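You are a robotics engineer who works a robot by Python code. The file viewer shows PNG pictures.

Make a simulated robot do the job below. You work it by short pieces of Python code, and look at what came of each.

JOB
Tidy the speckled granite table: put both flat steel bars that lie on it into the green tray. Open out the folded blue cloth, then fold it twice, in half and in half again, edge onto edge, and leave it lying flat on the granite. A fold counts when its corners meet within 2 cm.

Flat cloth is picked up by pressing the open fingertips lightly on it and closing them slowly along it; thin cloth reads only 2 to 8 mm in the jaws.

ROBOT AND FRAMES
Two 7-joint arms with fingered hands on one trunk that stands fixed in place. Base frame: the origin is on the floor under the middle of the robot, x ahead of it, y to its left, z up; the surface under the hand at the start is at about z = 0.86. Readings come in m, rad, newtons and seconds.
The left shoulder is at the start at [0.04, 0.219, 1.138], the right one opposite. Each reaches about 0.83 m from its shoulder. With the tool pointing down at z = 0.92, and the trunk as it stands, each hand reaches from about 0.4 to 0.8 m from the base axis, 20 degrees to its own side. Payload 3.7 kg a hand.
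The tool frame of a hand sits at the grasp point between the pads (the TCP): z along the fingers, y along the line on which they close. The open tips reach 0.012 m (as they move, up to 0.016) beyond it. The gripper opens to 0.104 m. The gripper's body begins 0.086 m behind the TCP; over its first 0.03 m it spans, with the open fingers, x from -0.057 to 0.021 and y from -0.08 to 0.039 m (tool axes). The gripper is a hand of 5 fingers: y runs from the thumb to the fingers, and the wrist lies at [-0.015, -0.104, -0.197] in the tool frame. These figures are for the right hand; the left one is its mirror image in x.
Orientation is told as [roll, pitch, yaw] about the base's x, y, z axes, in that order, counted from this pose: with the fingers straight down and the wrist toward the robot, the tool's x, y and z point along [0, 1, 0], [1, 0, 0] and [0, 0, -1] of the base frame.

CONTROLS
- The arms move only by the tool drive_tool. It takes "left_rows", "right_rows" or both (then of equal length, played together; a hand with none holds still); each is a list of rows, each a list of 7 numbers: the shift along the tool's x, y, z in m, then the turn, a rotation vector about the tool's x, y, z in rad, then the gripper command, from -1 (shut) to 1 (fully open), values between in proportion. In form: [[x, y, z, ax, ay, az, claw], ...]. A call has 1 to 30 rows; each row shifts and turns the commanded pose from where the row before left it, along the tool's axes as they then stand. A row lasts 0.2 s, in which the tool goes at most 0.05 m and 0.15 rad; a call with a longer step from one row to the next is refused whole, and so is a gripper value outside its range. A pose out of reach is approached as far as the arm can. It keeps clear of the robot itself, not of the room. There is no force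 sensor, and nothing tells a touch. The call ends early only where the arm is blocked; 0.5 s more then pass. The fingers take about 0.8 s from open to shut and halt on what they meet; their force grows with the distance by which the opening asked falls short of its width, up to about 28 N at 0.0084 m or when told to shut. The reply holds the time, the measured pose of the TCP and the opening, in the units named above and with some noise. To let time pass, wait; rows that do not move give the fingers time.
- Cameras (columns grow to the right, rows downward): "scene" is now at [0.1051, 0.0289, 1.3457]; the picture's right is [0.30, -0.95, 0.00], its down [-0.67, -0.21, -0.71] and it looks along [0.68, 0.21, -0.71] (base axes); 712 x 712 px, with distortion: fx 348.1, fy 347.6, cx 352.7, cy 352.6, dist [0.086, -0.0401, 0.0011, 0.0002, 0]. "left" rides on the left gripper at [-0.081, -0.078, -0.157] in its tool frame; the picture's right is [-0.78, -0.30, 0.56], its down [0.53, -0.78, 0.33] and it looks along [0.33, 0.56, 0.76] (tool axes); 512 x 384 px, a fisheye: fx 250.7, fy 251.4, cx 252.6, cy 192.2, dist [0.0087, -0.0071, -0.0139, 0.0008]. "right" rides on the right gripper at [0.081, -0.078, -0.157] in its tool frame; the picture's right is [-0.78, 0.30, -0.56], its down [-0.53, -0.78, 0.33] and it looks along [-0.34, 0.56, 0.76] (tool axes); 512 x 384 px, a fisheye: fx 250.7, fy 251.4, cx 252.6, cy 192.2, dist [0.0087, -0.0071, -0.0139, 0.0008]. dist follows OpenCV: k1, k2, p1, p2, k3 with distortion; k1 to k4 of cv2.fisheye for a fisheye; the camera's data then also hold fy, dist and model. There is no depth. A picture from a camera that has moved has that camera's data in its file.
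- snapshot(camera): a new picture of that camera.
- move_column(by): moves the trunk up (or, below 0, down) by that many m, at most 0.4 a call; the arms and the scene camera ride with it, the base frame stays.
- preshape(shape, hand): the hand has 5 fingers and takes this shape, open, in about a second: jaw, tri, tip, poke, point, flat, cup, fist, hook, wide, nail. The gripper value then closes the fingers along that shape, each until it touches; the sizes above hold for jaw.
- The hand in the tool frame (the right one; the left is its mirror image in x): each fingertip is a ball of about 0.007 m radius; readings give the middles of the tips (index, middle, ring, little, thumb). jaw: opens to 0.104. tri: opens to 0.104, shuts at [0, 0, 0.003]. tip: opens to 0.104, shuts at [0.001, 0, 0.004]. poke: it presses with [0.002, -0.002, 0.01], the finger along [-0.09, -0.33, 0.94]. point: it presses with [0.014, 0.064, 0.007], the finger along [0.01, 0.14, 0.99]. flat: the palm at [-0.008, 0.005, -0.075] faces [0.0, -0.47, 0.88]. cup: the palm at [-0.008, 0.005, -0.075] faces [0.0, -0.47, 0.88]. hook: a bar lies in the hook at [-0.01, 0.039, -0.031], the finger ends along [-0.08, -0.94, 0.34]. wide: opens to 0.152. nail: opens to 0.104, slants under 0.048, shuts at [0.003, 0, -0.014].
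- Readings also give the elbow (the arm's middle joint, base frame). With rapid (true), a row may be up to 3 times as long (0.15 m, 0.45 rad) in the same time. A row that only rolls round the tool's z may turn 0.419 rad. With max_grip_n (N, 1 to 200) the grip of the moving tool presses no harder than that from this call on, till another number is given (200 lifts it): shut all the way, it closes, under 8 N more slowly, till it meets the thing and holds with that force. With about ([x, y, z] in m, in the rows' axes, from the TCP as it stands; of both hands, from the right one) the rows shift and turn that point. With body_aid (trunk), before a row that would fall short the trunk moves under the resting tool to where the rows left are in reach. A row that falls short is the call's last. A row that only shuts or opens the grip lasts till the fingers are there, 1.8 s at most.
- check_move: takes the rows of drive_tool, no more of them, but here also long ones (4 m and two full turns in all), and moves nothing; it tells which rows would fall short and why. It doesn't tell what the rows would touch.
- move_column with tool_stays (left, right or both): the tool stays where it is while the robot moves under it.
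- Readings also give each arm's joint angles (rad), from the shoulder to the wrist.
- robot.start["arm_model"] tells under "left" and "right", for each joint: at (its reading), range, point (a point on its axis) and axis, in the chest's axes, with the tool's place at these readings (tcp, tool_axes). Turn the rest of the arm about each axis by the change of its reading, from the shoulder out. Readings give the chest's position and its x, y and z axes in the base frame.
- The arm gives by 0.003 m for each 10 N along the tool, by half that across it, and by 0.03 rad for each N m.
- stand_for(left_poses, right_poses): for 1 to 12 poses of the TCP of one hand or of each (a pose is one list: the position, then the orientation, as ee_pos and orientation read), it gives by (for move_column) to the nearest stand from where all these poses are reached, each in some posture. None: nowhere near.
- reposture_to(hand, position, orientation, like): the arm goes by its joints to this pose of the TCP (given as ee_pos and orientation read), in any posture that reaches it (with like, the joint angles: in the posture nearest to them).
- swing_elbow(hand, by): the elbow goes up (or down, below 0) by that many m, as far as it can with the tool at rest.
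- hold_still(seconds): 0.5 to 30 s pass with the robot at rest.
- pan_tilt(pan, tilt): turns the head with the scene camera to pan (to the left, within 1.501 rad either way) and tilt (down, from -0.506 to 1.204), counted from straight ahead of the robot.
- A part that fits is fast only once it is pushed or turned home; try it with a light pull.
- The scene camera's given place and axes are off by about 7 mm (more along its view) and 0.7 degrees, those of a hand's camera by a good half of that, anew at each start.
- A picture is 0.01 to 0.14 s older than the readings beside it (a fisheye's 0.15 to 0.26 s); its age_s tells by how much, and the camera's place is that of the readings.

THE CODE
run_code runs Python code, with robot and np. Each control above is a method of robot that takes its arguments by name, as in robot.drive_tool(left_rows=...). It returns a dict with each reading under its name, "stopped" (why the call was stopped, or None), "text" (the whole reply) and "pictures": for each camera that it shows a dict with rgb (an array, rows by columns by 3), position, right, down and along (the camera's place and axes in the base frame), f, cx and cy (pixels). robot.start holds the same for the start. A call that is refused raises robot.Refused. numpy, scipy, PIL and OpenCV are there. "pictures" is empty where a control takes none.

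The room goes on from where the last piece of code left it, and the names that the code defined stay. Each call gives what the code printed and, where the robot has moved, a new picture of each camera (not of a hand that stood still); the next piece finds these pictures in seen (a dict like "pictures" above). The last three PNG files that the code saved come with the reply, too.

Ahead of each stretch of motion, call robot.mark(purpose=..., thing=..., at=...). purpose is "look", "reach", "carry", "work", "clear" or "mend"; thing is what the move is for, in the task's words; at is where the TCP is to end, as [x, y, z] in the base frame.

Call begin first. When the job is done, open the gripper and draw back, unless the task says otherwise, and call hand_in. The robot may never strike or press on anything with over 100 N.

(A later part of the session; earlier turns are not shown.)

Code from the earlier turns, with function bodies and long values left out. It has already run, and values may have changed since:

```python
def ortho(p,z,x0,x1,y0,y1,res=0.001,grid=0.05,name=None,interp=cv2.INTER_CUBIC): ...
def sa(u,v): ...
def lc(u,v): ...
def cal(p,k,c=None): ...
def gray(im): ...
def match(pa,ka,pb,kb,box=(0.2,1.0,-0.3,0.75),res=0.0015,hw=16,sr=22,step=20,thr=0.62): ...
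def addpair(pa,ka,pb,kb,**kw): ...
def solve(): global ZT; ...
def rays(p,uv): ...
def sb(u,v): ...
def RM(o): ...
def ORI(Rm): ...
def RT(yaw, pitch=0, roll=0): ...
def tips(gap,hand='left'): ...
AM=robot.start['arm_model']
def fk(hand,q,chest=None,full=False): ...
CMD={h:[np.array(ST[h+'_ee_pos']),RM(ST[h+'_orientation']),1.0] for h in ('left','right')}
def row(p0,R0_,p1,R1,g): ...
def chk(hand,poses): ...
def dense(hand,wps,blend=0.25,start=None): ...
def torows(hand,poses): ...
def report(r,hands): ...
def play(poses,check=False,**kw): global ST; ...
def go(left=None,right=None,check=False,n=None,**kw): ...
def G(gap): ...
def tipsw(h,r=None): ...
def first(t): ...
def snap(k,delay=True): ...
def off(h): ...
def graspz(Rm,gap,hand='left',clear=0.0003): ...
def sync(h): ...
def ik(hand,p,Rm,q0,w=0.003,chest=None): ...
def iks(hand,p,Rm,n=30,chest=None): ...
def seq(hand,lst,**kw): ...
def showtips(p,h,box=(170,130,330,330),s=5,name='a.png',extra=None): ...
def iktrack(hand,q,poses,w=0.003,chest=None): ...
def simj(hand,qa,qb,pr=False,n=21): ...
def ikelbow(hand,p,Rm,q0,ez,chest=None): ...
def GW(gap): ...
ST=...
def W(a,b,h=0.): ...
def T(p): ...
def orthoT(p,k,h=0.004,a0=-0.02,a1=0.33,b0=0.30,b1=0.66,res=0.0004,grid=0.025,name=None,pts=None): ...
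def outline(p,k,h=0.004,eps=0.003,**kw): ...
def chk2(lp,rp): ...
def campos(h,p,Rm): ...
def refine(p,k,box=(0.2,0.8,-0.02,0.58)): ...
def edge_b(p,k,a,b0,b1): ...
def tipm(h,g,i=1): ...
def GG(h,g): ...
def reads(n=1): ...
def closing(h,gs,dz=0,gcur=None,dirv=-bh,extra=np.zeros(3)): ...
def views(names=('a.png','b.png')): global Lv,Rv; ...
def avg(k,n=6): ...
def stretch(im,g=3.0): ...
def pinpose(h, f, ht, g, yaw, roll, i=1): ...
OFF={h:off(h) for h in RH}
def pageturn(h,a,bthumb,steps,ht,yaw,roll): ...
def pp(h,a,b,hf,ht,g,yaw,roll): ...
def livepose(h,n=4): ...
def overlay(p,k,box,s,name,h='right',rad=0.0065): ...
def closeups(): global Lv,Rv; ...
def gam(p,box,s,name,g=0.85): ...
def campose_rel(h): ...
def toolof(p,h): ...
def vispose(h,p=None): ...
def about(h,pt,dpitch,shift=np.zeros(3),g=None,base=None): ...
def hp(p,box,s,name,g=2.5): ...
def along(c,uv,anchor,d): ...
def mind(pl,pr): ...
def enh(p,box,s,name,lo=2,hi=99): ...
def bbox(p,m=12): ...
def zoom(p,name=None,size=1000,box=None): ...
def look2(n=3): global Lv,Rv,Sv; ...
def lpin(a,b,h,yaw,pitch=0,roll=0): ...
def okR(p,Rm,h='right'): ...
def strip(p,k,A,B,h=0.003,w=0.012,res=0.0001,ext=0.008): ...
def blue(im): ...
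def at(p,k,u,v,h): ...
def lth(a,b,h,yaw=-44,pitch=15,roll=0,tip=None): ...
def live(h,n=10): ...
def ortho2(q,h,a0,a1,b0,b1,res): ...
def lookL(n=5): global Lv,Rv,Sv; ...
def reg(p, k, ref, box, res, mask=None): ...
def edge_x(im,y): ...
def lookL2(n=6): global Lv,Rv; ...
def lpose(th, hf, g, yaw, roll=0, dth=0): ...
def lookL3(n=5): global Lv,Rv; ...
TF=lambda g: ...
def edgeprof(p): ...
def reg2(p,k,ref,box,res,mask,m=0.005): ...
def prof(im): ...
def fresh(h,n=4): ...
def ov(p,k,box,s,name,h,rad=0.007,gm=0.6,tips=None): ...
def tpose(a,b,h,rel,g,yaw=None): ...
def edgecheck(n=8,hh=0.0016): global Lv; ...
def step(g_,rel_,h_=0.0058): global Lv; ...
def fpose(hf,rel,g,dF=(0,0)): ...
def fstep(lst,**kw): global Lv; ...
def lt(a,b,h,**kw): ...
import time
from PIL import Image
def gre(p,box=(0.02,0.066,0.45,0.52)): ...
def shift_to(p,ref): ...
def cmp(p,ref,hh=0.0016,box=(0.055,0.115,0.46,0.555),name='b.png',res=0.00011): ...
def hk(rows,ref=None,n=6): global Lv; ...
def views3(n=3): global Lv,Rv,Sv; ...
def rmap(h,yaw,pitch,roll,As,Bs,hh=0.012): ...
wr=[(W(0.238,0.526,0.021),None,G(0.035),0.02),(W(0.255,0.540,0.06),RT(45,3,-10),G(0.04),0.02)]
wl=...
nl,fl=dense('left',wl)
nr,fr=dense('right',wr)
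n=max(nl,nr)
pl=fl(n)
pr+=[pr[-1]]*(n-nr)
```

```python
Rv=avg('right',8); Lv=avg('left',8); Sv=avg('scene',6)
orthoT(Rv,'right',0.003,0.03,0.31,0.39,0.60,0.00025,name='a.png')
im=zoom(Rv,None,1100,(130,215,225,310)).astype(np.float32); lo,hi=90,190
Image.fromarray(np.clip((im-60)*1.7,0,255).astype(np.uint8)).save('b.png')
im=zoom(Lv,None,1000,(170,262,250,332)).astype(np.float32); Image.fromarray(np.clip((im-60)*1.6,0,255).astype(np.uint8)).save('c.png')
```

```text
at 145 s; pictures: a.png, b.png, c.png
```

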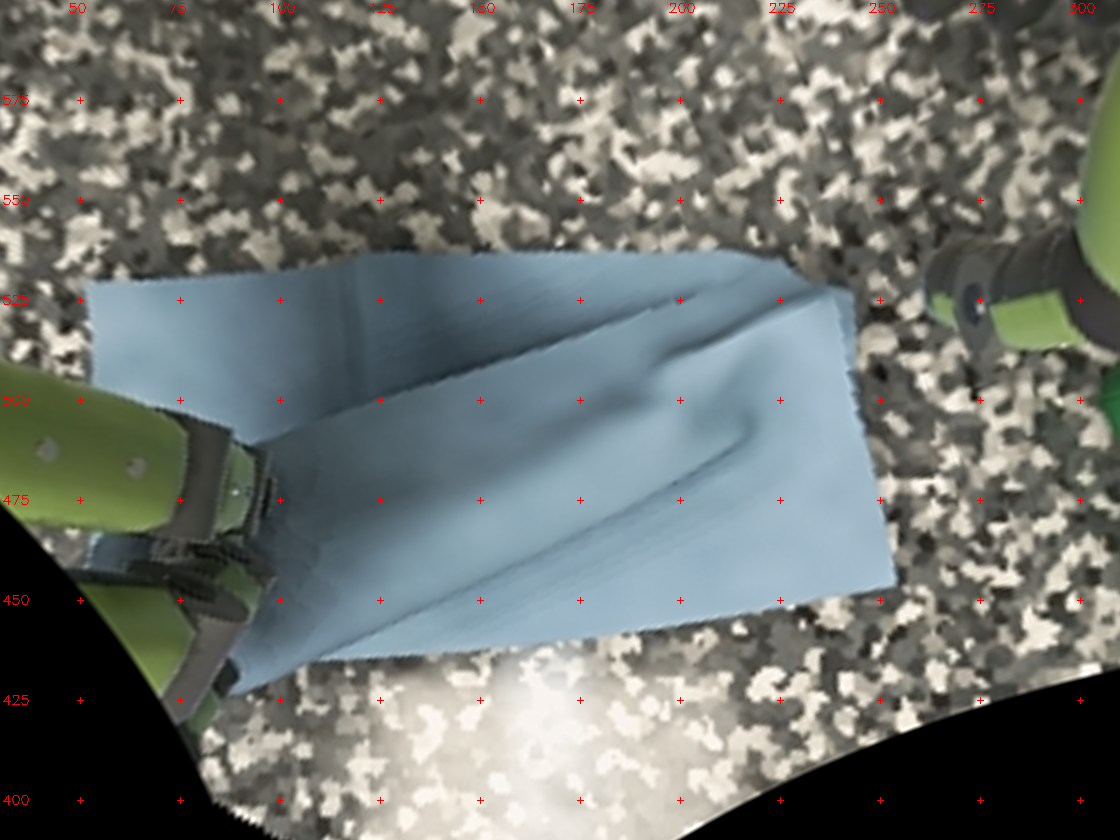

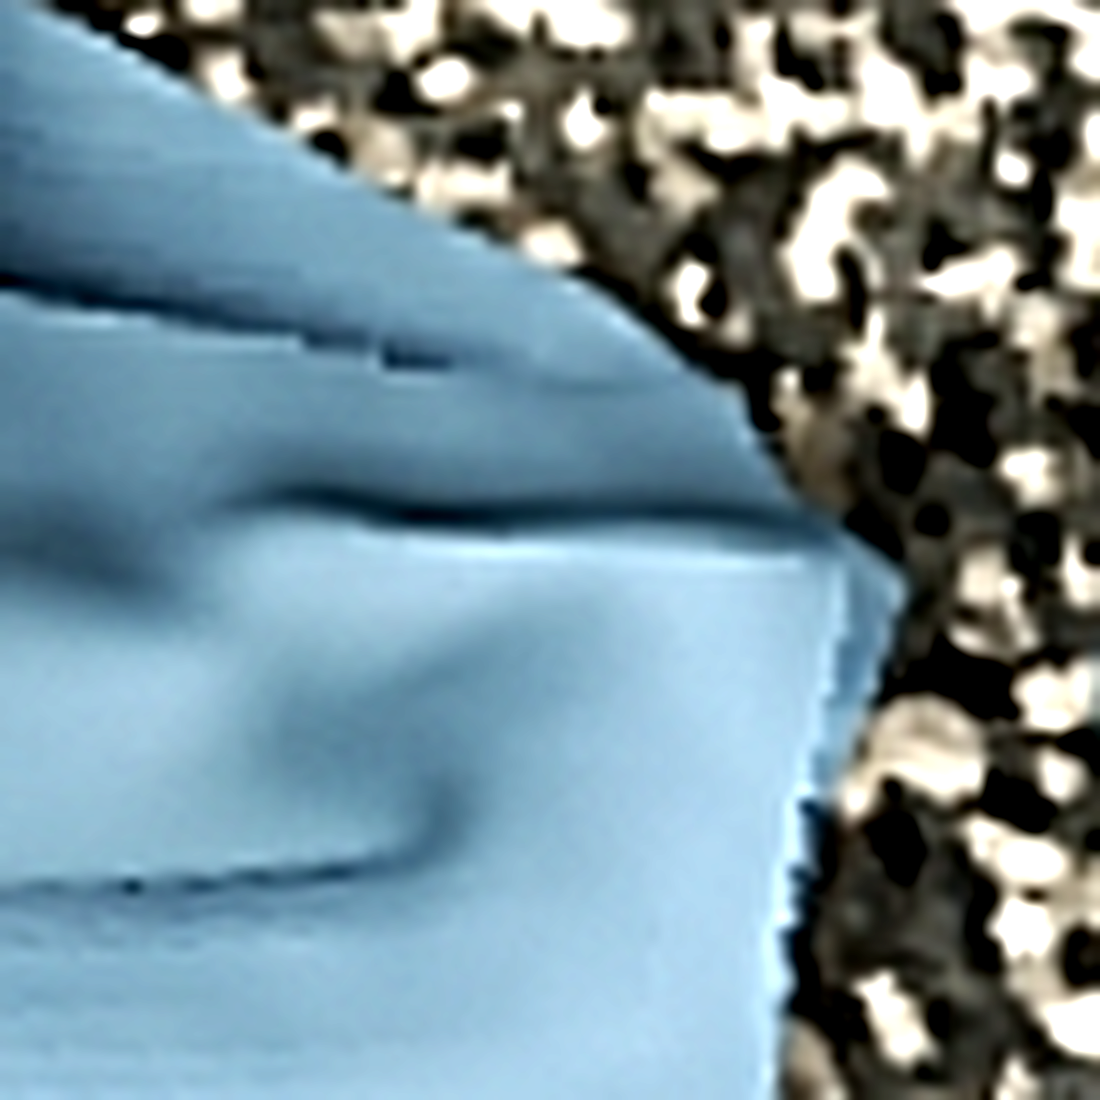

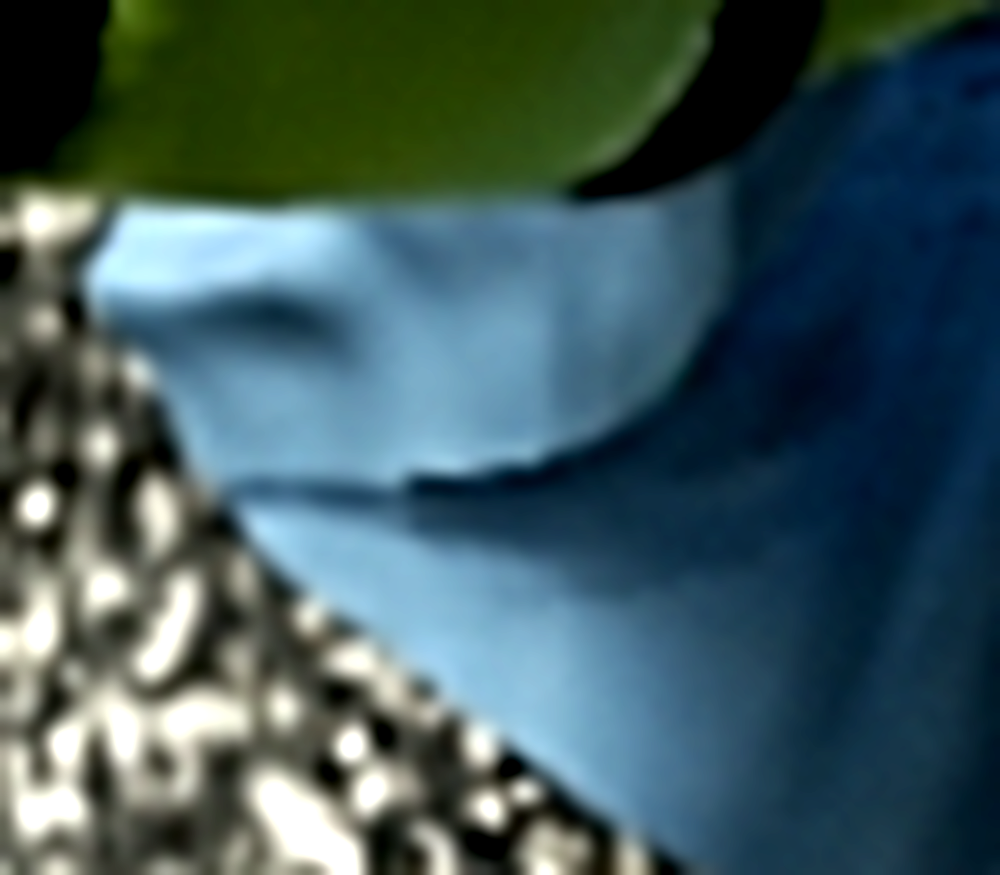

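```python
def rth(a,b,h,yaw=45,pitch=16,roll=-20,g=0.04):
    Rm=RT(yaw,pitch,roll); return (W(a,b,h)-Rm@tipm('right',g,4)-OFF['right'],Rm,G(g))
tt=np.array(ST['right_fingertips']); print(tt)
for y,p_,r_ in ((45,16,-20),(45,18,-22),(50,18,-20),(40,18,-22)):
    p,Rm,g=rth(0.203,0.531,0.006,y,p_,r_)
    print((y,p_,r_),okR(p,Rm),np.round(T(p+OFF['right']+tt@Rm.T)[:,2]*1000,1),'cam',np.round(T(p+Rm@np.array([0.081,-0.078,-0.157])),3),
      [round(mind([(W(*q),RT(-80,20,0))],[(p,Rm)]),3) for q in ((0.108,0.42,0.062),(0.095,0.38,0.05),(0.085,0.35,0.03))])
print([okR(W(*q),RT(-80,20,0),'left') for q in ((0.108,0.42,0.062),(0.095,0.38,0.05),(0.085,0.35,0.03))])
```

```text
[[ 0.0062  0.0271  0.0036]
 [-0.0111  0.0272  0.0043]
 [-0.0272  0.028   0.0003]
 [-0.0436  0.0292 -0.0131]
 [-0.0006 -0.0265  0.0033]]
(45, 16, -20) True [22.3 16.  14.5 21.6  5.5] cam [0.182 0.433 0.161] [np.float64(0.063), np.float64(0.087), np.float64(0.117)]
(45, 18, -22) True [24.3 17.5 15.6 21.9  5.6] cam [0.188 0.427 0.158] [np.float64(0.069), np.float64(0.09), np.float64(0.118)]
(50, 18, -20) True [24.1 17.9 16.4 23.5  5.6] cam [0.191 0.426 0.157] [np.float64(0.072), np.float64(0.092), np.float64(0.119)]
(40, 18, -22) True [24.3 17.5 15.6 21.9  5.6] cam [0.179 0.429 0.158] [np.float64(0.06), np.float64(0.082), np.float64(0.112)]
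[True, True, True]
at 145 s; pictures: scene
```

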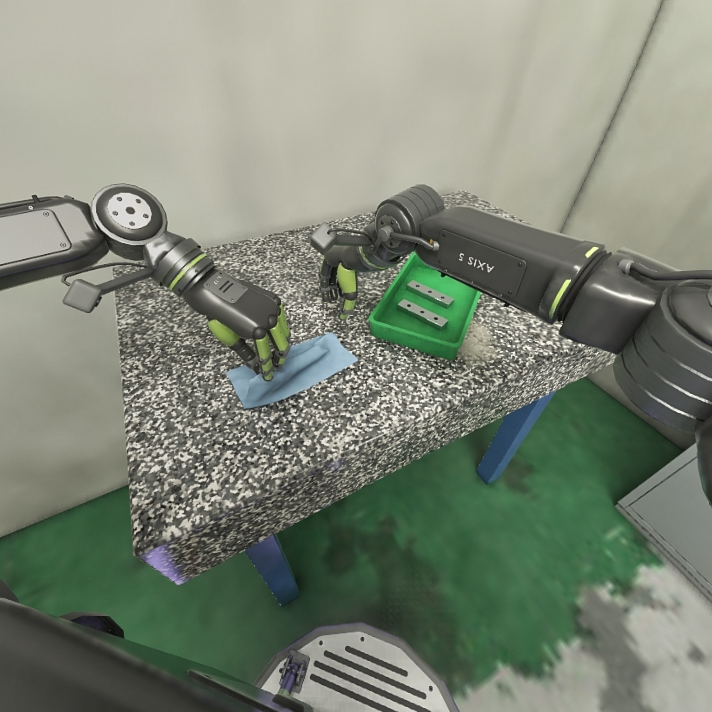

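```python
KP=dict(yaw=50,pitch=13,roll=-22)
ph=rth(0.203,0.535,0.022,**KP)
wl=[(W(0.104,0.423,0.062),RT(-82,22,0),None,0.012)]
wr=[(W(0.225,0.56,0.05),RT(48,9,-18),None,0.02),(*ph,0.015)]
nl,fl=dense('left',wl); nr,fr=dense('right',wr); n=max(nl,nr)+1
pl=fl(nl); pl+=[pl[-1]]*(n-nl); pr=fr(n); print(nl,nr,mind(pl,pr),okR(*rth(0.203,0.531,0.005,**KP)[:2]))
t=robot.check_move(left_rows=torows('left',pl),right_rows=torows('right',pr))['text']; print(t[:200])
if t.startswith('every'):
    robot.mark(purpose='reach',thing='blue cloth: hold down the lower layer',at=[float(v) for v in ph[0]])
    play({'left':pl,'right':pr})
    m,s,Rv=fresh('right',6); print(np.round(m,1))
    orthoT(Rv,'right',0.003,0.14,0.27,0.47,0.57,0.00012,grid=0.01,name='a.png',pts=[m[4]/1000])
    Lv=avg('left',4); zoom(Lv,'b.png',900); Sv=avg('scene',4); zoom(Sv,'c.png',1000,(215,290,385,440))
```

```text
4 5 0.08878738692926094 True
right hand would fall short: row 6 (row 6: joint 7 at its end (1 is at the shoulder); short by 0.003 m and 0.017 rad; another posture of the arm reaches the last pose; with body_aid the robot looks fo
at 145 s; pictures: scene
```

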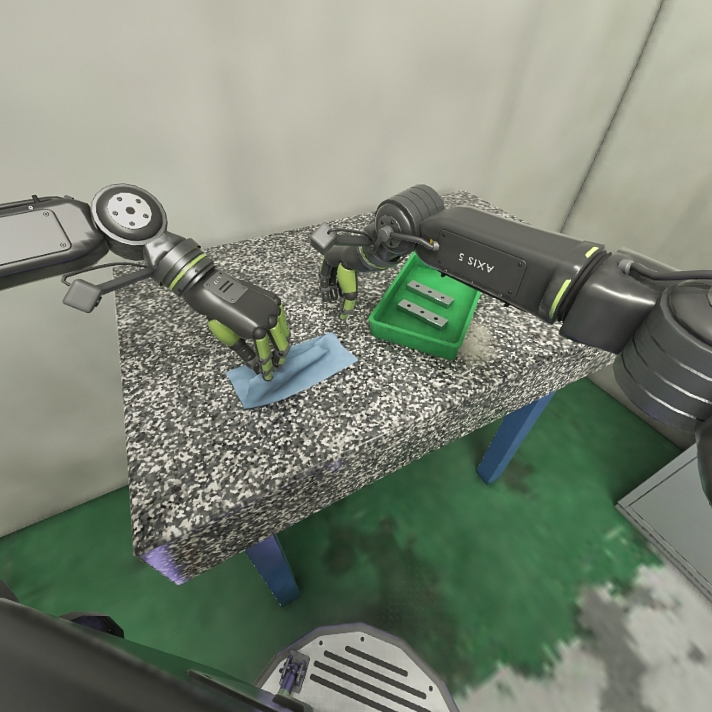

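```python
def both(pl,pr):
    n=max(len(pl),len(pr)); return pl+[pl[-1]]*(n-len(pl)), pr+[pr[-1]]*(n-len(pr))
def chkb(pl=None,pr=None):
    d={}
    for h,v in (('left',pl),('right',pr)):
        if v:
            n=len(v); st=int(np.ceil(n/30)); d[h+'_rows']=torows(h,[v[i] for i in list(range(n-1,-1,-st))[::-1]])
    t=robot.check_move(**d)['text']; ok=t.startswith('every')
    if not ok: print(t[:260])
    return ok
for KP in (dict(yaw=46,pitch=14,roll=-20),dict(yaw=43,pitch=14,roll=-22),dict(yaw=40,pitch=14,roll=-22)):
    ph=rth(0.203,0.535,0.022,**KP)
    wr=[(W(0.225,0.56,0.05),RT(45,9,-17),None,0.02),(*ph,0.015)]
    nr,fr=dense('right',wr); pl,pr=both(fl(nl),fr(nr+1))
    ok=chkb(pl+[pl[-1]],pr+[rth(0.203,0.531,0.005,**KP)]); print(KP,ok,mind(pl,pr))
    if ok: break
if ok:
    robot.mark(purpose='reach',thing='blue cloth: hold down the lower layer',at=[float(v) for v in ph[0]])
    play({'left':pl,'right':pr})
    m,s,Rv=fresh('right',6); print(np.round(m,1))
    orthoT(Rv,'right',0.003,0.14,0.27,0.47,0.57,0.00012,grid=0.01,name='a.png',pts=[m[4]/1000])
    Lv=avg('left',4); zoom(Lv,'b.png',900); Sv=avg('scene',4); zoom(Sv,'c.png',1000,(215,290,385,440))
```

```text
{'yaw': 46, 'pitch': 14, 'roll': -20} True 0.07646968806815965
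left pos [0.3716, 0.2255, 0.9235] err mm [-1.  -0.1  1.5] rot [ 0.    -0.004  0.002] gap 0.0002 q [1.737, 1.426, -1.887, 1.984, 2.519, -0.899, -1.314] elbow [0.102, 0.5296, 1.1148]
right pos [0.5416, 0.2537, 0.8902] err mm [1.2 1.3 1.1] rot [ 0.004 -0.003 -0.002] gap 0.04 q [1.443, -0.112, -1.607, 0.995, -1.616, 0.527, -2.782] elbow [0.349, -0.1622, 1.0706]
stopped None clock 147.1 chest [0.0021, 0.0031, 1.1086]
[[197.  589.1  36.9]
 [213.  591.1  30.5]
 [229.5 592.5  29. ]
 [249.5 592.2  36. ]
 [204.2 537.8  21.6]]
at 147 s; pictures: scene, right, left, a.png, b.png, c.png
```

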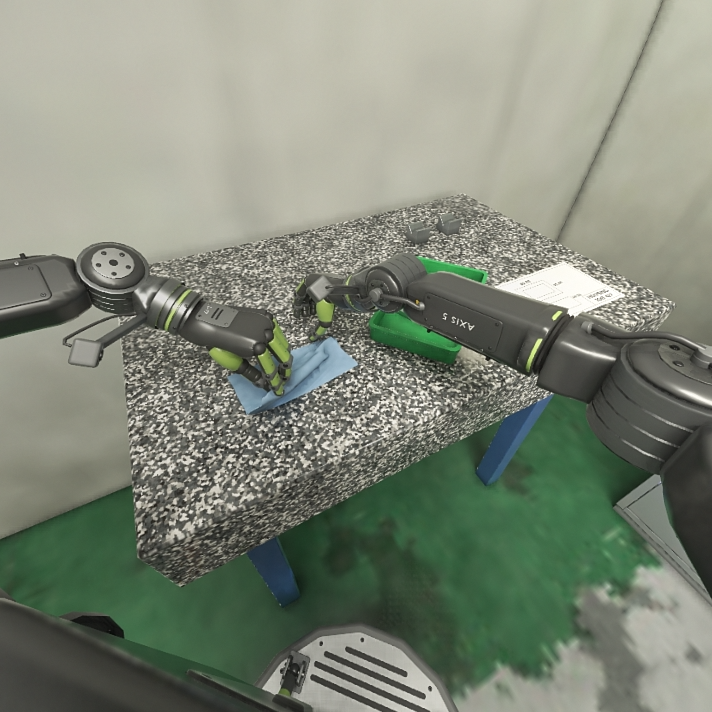

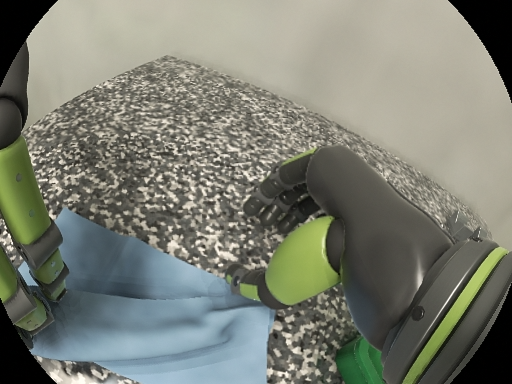

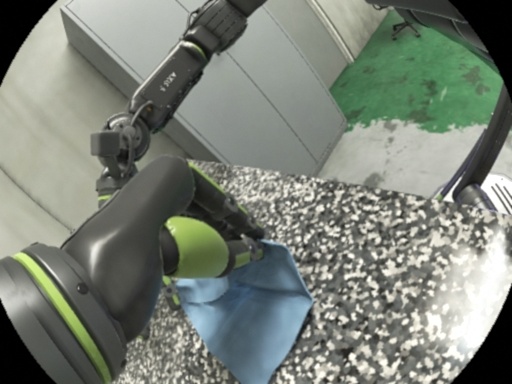

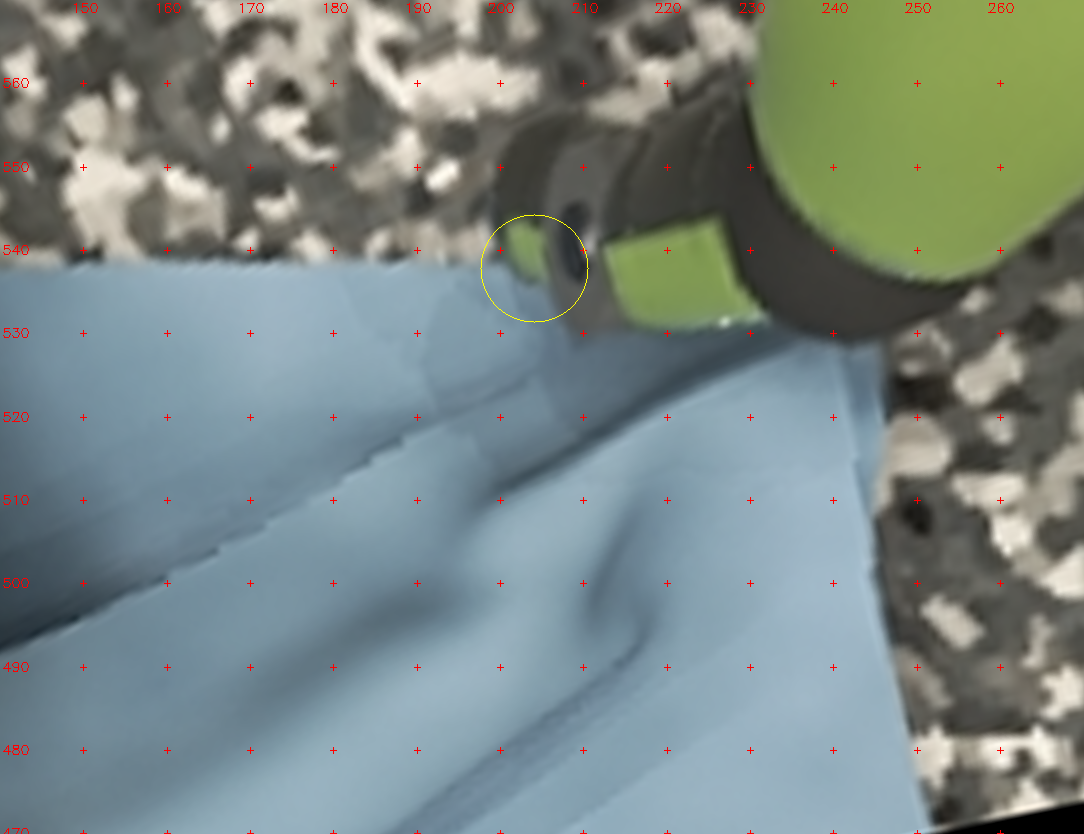

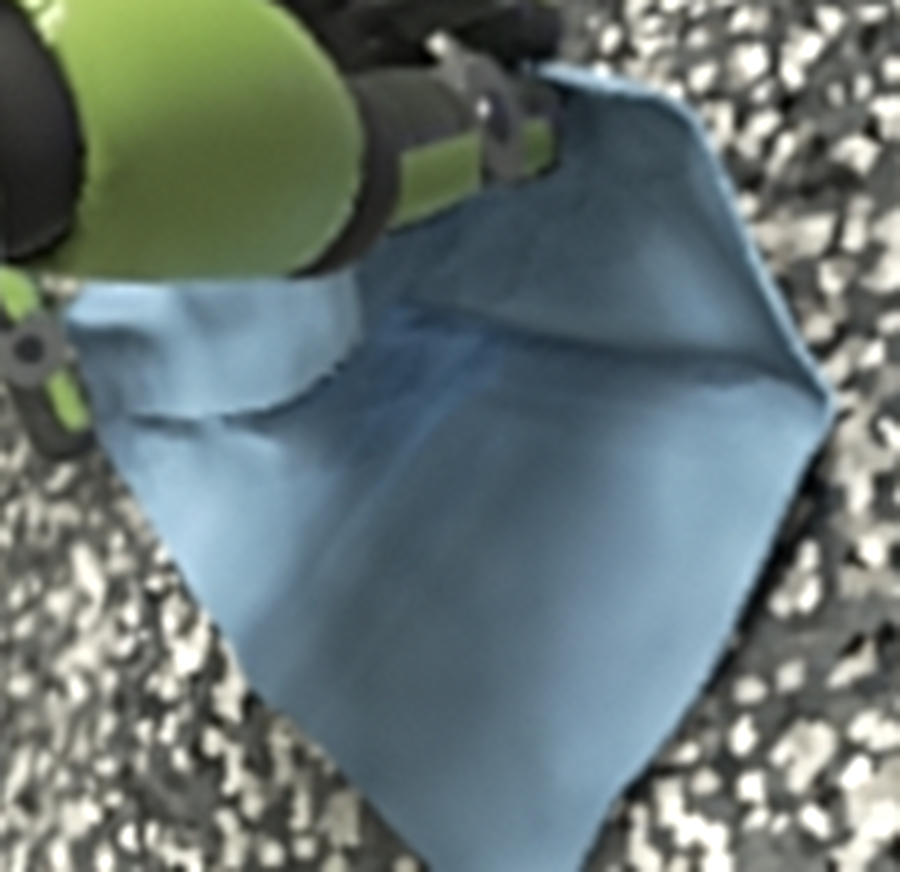

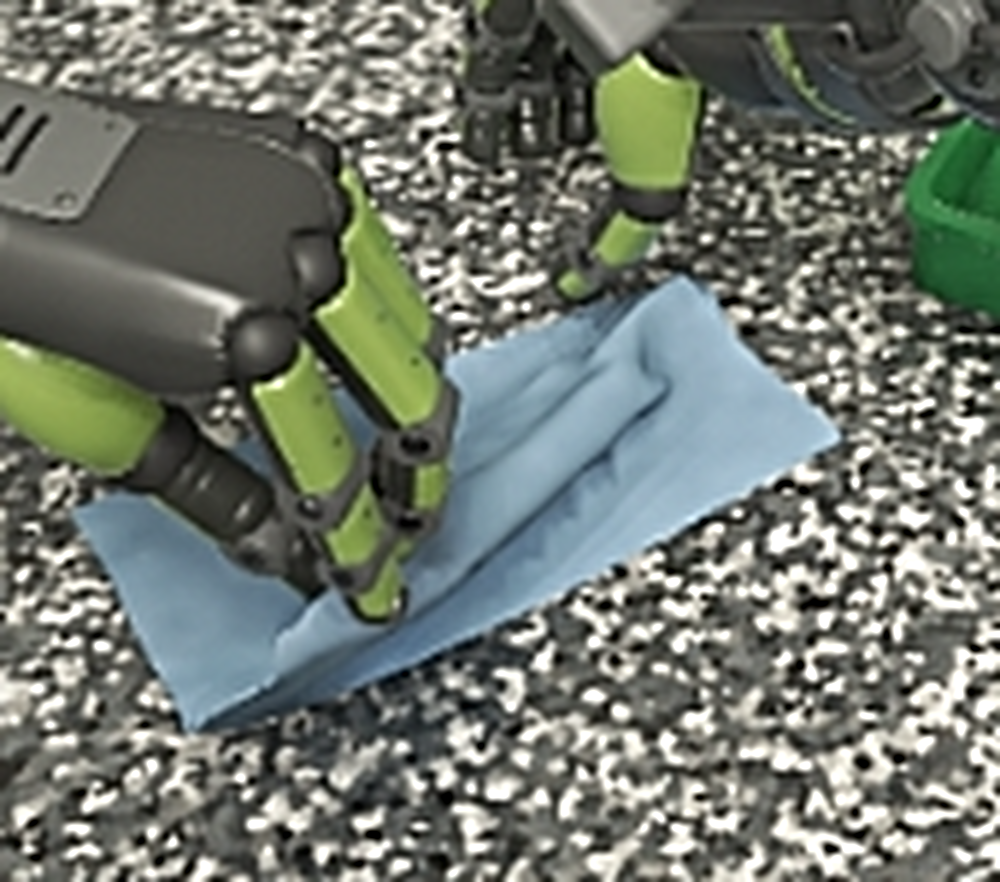

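```python
pr=[rth(0.201,0.533,0.015,**KP),rth(0.1995,0.5312,0.008,**KP),rth(0.199,0.5308,0.004,**KP)]
robot.mark(purpose='work',thing='blue cloth: hold down the lower layer',at=[float(v) for v in pr[-1][0]])
play({'right':pr})
m,s,Rv=fresh('right',4); print(np.round(m[4],1))
orthoT(Rv,'right',0.003,0.14,0.27,0.47,0.57,0.00016,grid=0.01,name='a.png',pts=[m[4]/1000])
wl=[(W(0.095,0.39,0.05),RT(-84,20,0),None,0.008)]
nl,fl=dense('left',wl); pl=fl(nl)
if chkb(pl):
    robot.mark(purpose='work',thing='blue cloth: open it out',at=[float(v) for v in pl[-1][0]])
    play({'left':pl})
    m,s,Rv=fresh('right',4); print(np.round(m[4],1))
    orthoT(Rv,'right',0.003,0.12,0.28,0.43,0.57,0.00016,grid=0.01,name='b.png',pts=[m[4]/1000])
    Sv=avg('scene',4); zoom(Sv,'c.png',1000,(215,290,385,440))
```

```text
right pos [0.5351, 0.2513, 0.8781] err mm [ 0.5 -0.9  7. ] rot [ 0.006 -0.003 -0.001] gap 0.0407 q [1.412, -0.106, -1.635, 1.011, -1.653, 0.49, -2.752] elbow [0.3499, -0.1659, 1.0679]
stopped None clock 148.2 chest [0.0013, 0.0019, 1.1158]
[199.7 533.5  10.4]
left pos [0.342, 0.2102, 0.9118] err mm [-0.9  1.6  1.8] rot [ 0.001  0.001 -0.001] gap 0.0002 q [1.717, 1.449, -1.918, 2.096, 2.435, -0.845, -1.278] elbow [0.1011, 0.5287, 1.1188]
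stopped None clock 149.8 chest [0.0012, 0.0021, 1.1171]
[199.2 532.8  10.4]
at 150 s; pictures: scene, right, left, a.png, b.png, c.png
```

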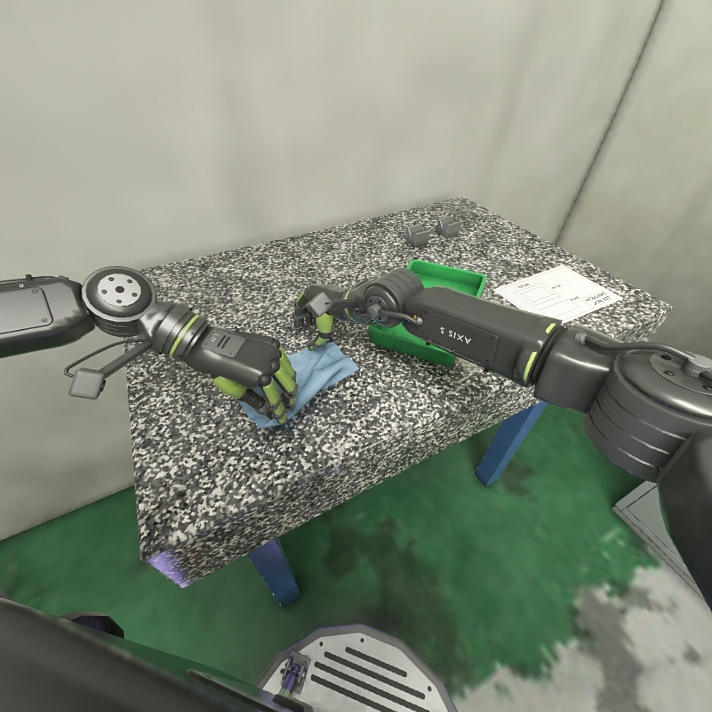

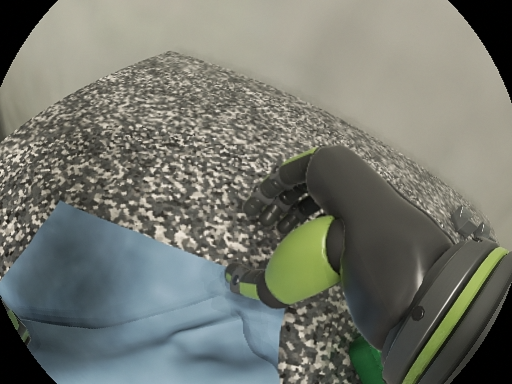

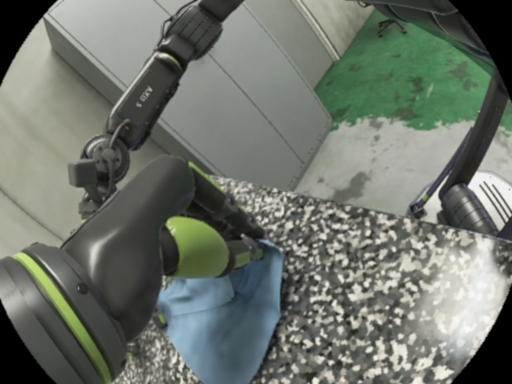

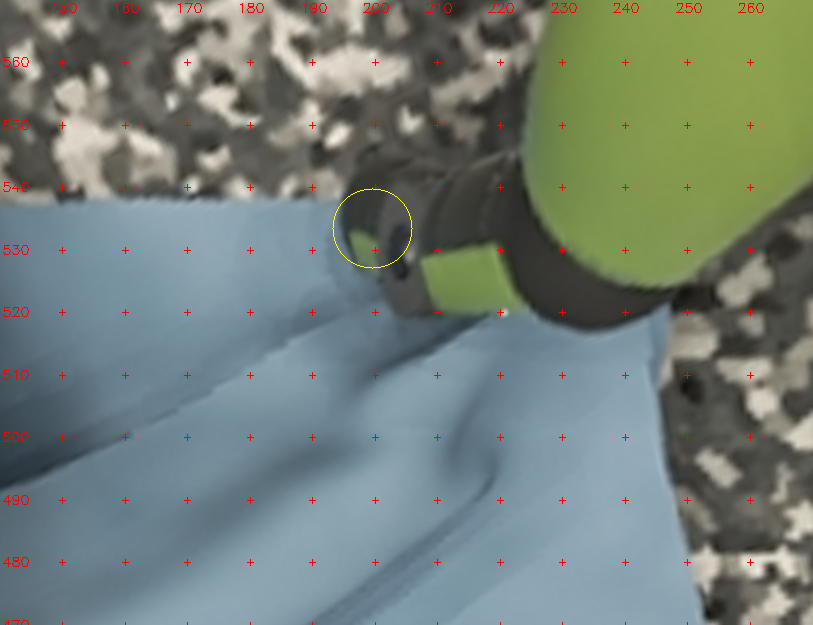

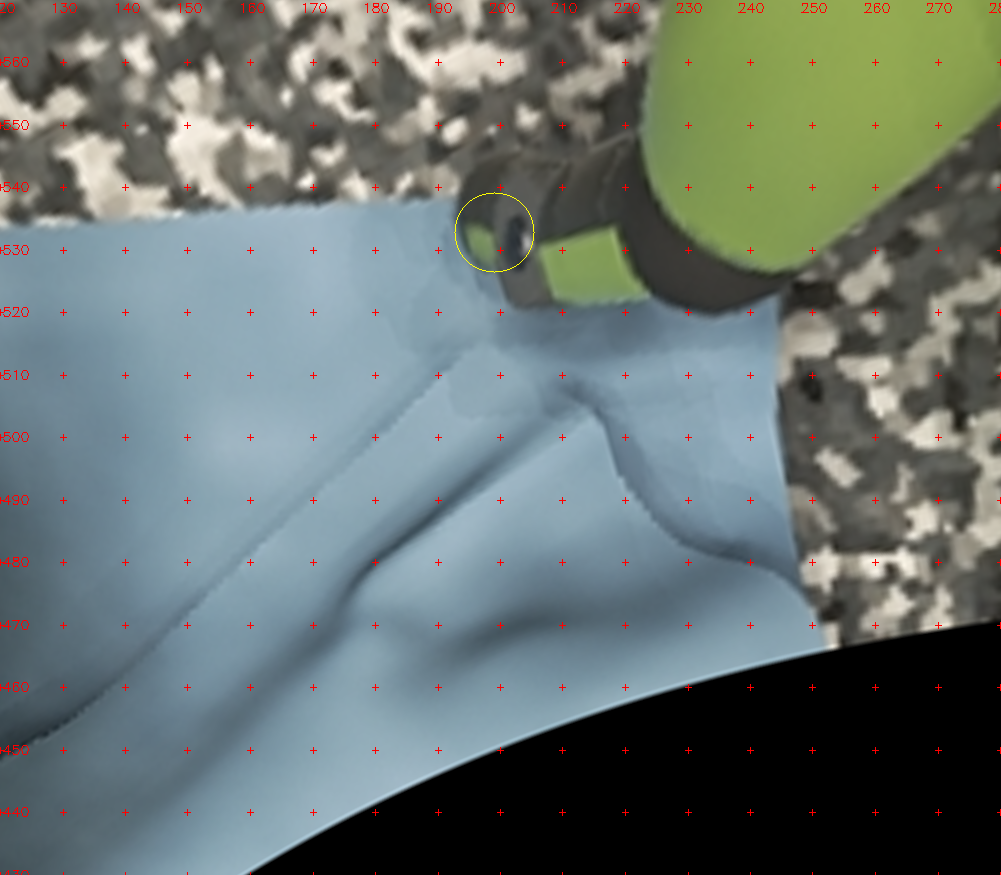

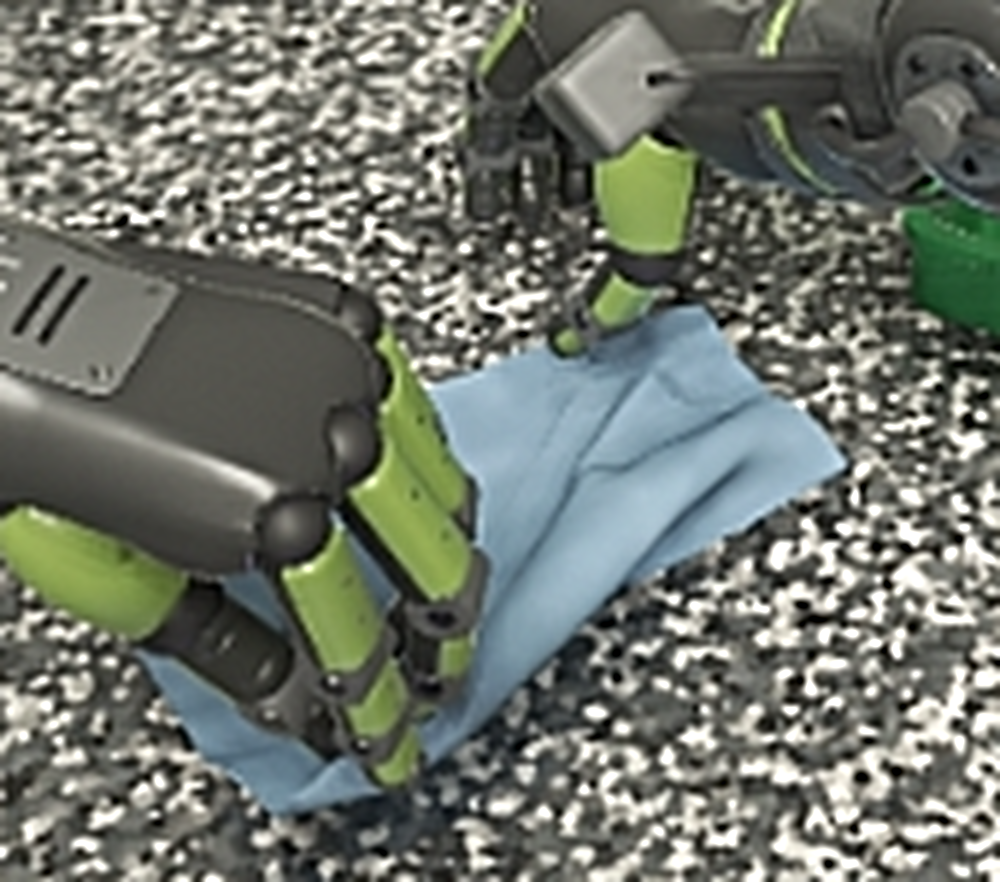

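```python
wl=[(W(0.086,0.366,0.034),RT(-95,14,0),None,0.01),(W(0.083,0.358,0.018),RT(-104,8,0),None,0.008)]
nl,fl=dense('left',wl); pl=fl(nl+1)
if chkb(pl):
    robot.mark(purpose='work',thing='blue cloth: open it out',at=[float(v) for v in pl[-1][0]])
    play({'left':pl})
    m,s,Rv=fresh('right',4); print(np.round(m[4],1))
    orthoT(Rv,'right',0.003,0.03,0.28,0.41,0.57,0.00022,name='a.png',pts=[m[4]/1000])
    Lv=avg('left',4); zoom(Lv,'b.png',900)
    Sv=avg('scene',4); zoom(Sv,'c.png',1000,(215,310,385,460))
```

```text
left pos [0.3119, 0.1958, 0.8793] err mm [0.1 1.3 1.3] rot [ 0.006 -0.004 -0.003] gap 0.0002 q [1.709, 1.271, -1.925, 2.117, 2.244, -1.0, -1.274] elbow [0.1532, 0.5167, 1.1249]
stopped None clock 152.0 chest [0.0015, 0.002, 1.1171]
[199.7 531.9  10.7]
at 152 s; pictures: scene, left, a.png, b.png, c.png
```

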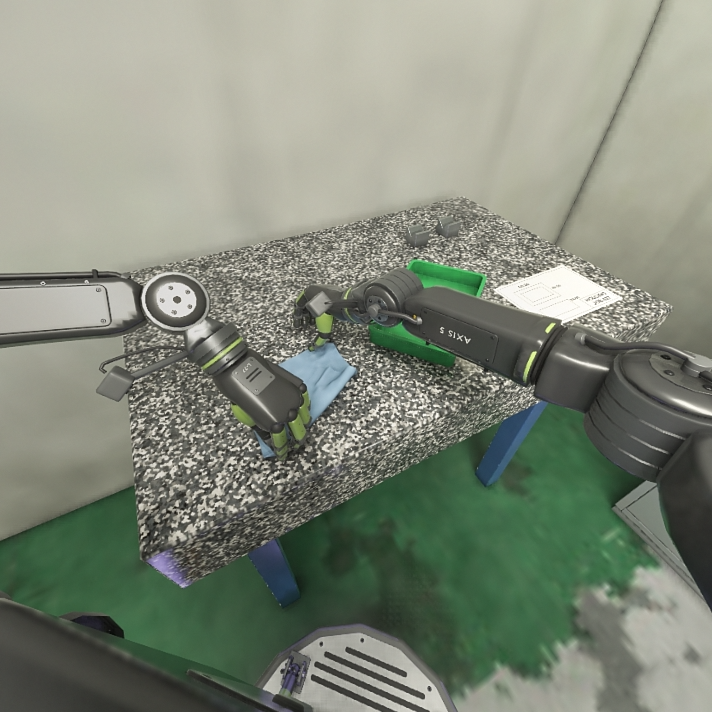

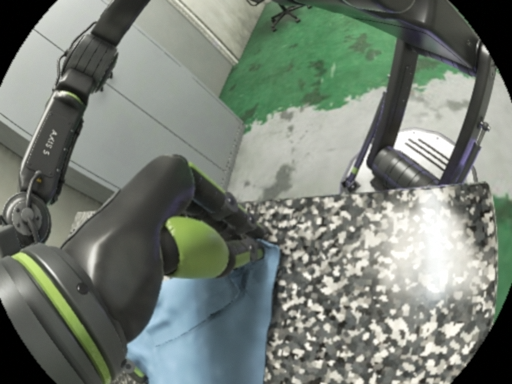

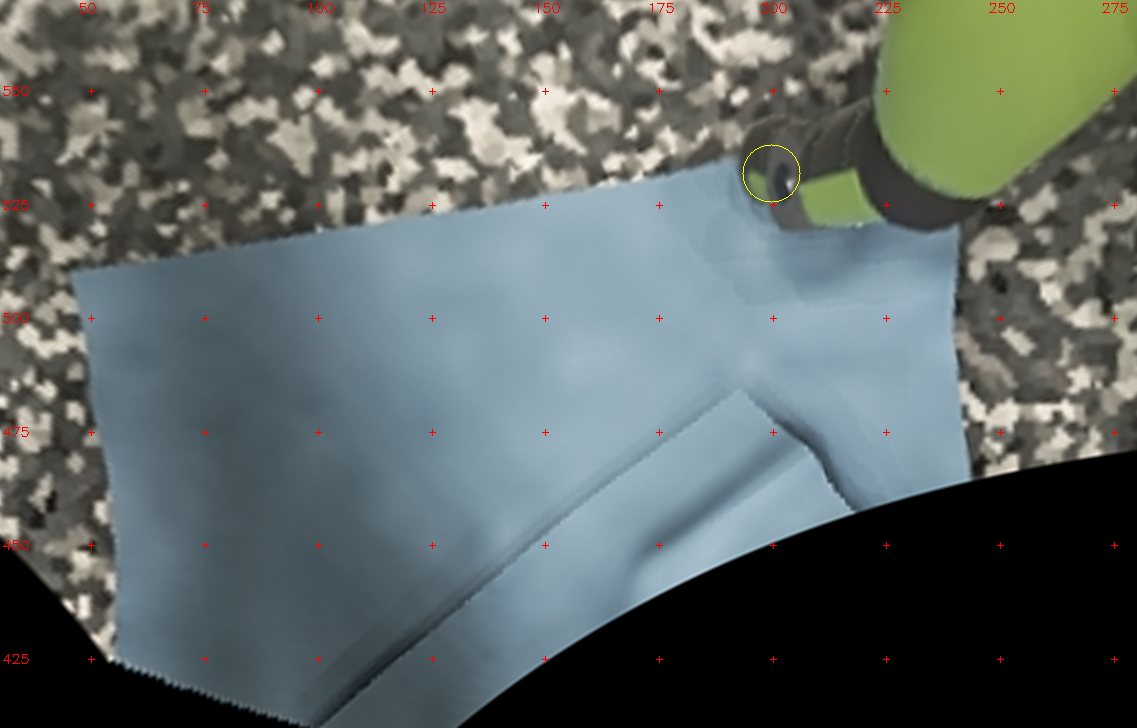

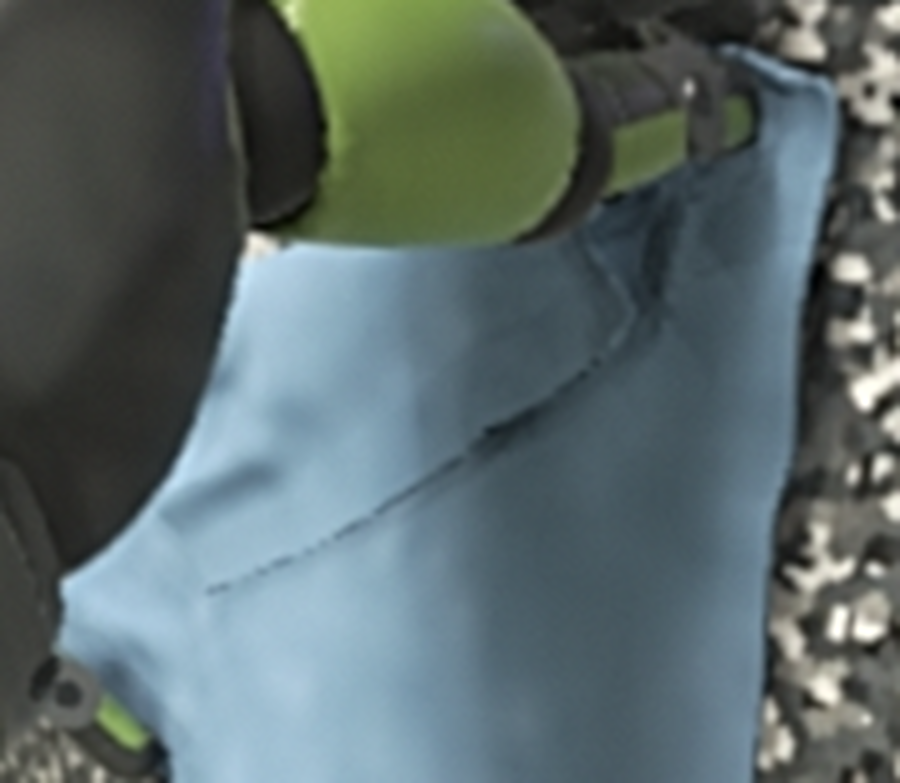

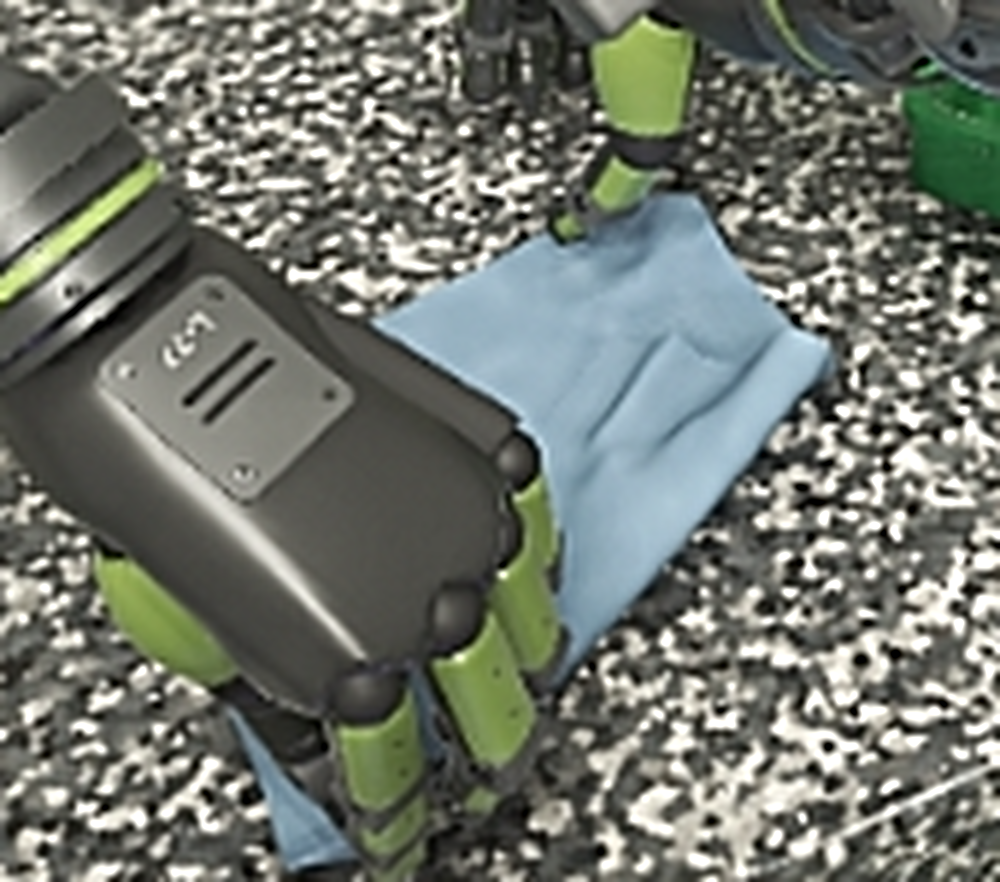

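```python
wl=[(W(0.082,0.355,0.019),None,GW(0.034),0.01),(W(0.078,0.352,0.022),None,None,0.003),(W(0.072,0.365,0.06),RT(-100,7,0),None,0.02),(W(0.056,0.47,0.065),RT(-85,4,0),GW(0.03),0.035),(W(0.056,0.503,0.05),RT(-80,3,0),None,0.02)]
p=CMD['right'][0]
wr=[(p+np.array([0,0,0.025]),None,None,0.012),(W(0.238,0.535,0.05),RT(45,4,-6),G(0.03),0.02)]
nl,fl=dense('left',wl); nr,fr=dense('right',wr); print(nl,nr)
pl=fl(nl); pr=[tuple(CMD['right'])]*(nl-nr-1)+fr(nr+1); print(mind(pl,pr))
if chkb(pl,pr):
    robot.mark(purpose='reach',thing='blue cloth: its two far corners',at=[float(v) for v in pl[-1][0]])
    play({'left':pl,'right':pr})
    time.sleep(0.5); Lv,Rv,Sv=avg('left',4),avg('right',4),avg('scene',4)
    orthoT(Rv,'right',0.003,0.02,0.30,0.36,0.58,0.00025,name='a.png')
    orthoT(Lv,'left',0.003,0.0,0.28,0.31,0.56,0.00028,name='b.png')
    zoom(Sv,'c.png',1000,(215,320,385,470))
```

```text
11 6
0.09731505161349069
left pos [0.395, 0.3176, 0.9093] err mm [-0.3  1.5 -0.7] rot [ 0.001 -0.001 -0.005] gap 0.03 q [1.782, 1.4, -1.861, 1.815, 2.217, -1.138, -1.162] elbow [0.1108, 0.5244, 1.1283]
right pos [0.5458, 0.2101, 0.9126] err mm [-0.8  0.1  2.6] rot [0.001 0.002 0.002] gap 0.0299 q [1.581, -0.117, -1.662, 1.049, -1.745, 0.799, -2.63] elbow [0.3511, -0.1642, 1.1177]
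stopped None clock 154.7 chest [0.0019, 0.0025, 1.1198]
at 155 s; pictures: scene, right, left, a.png, b.png, c.png
```

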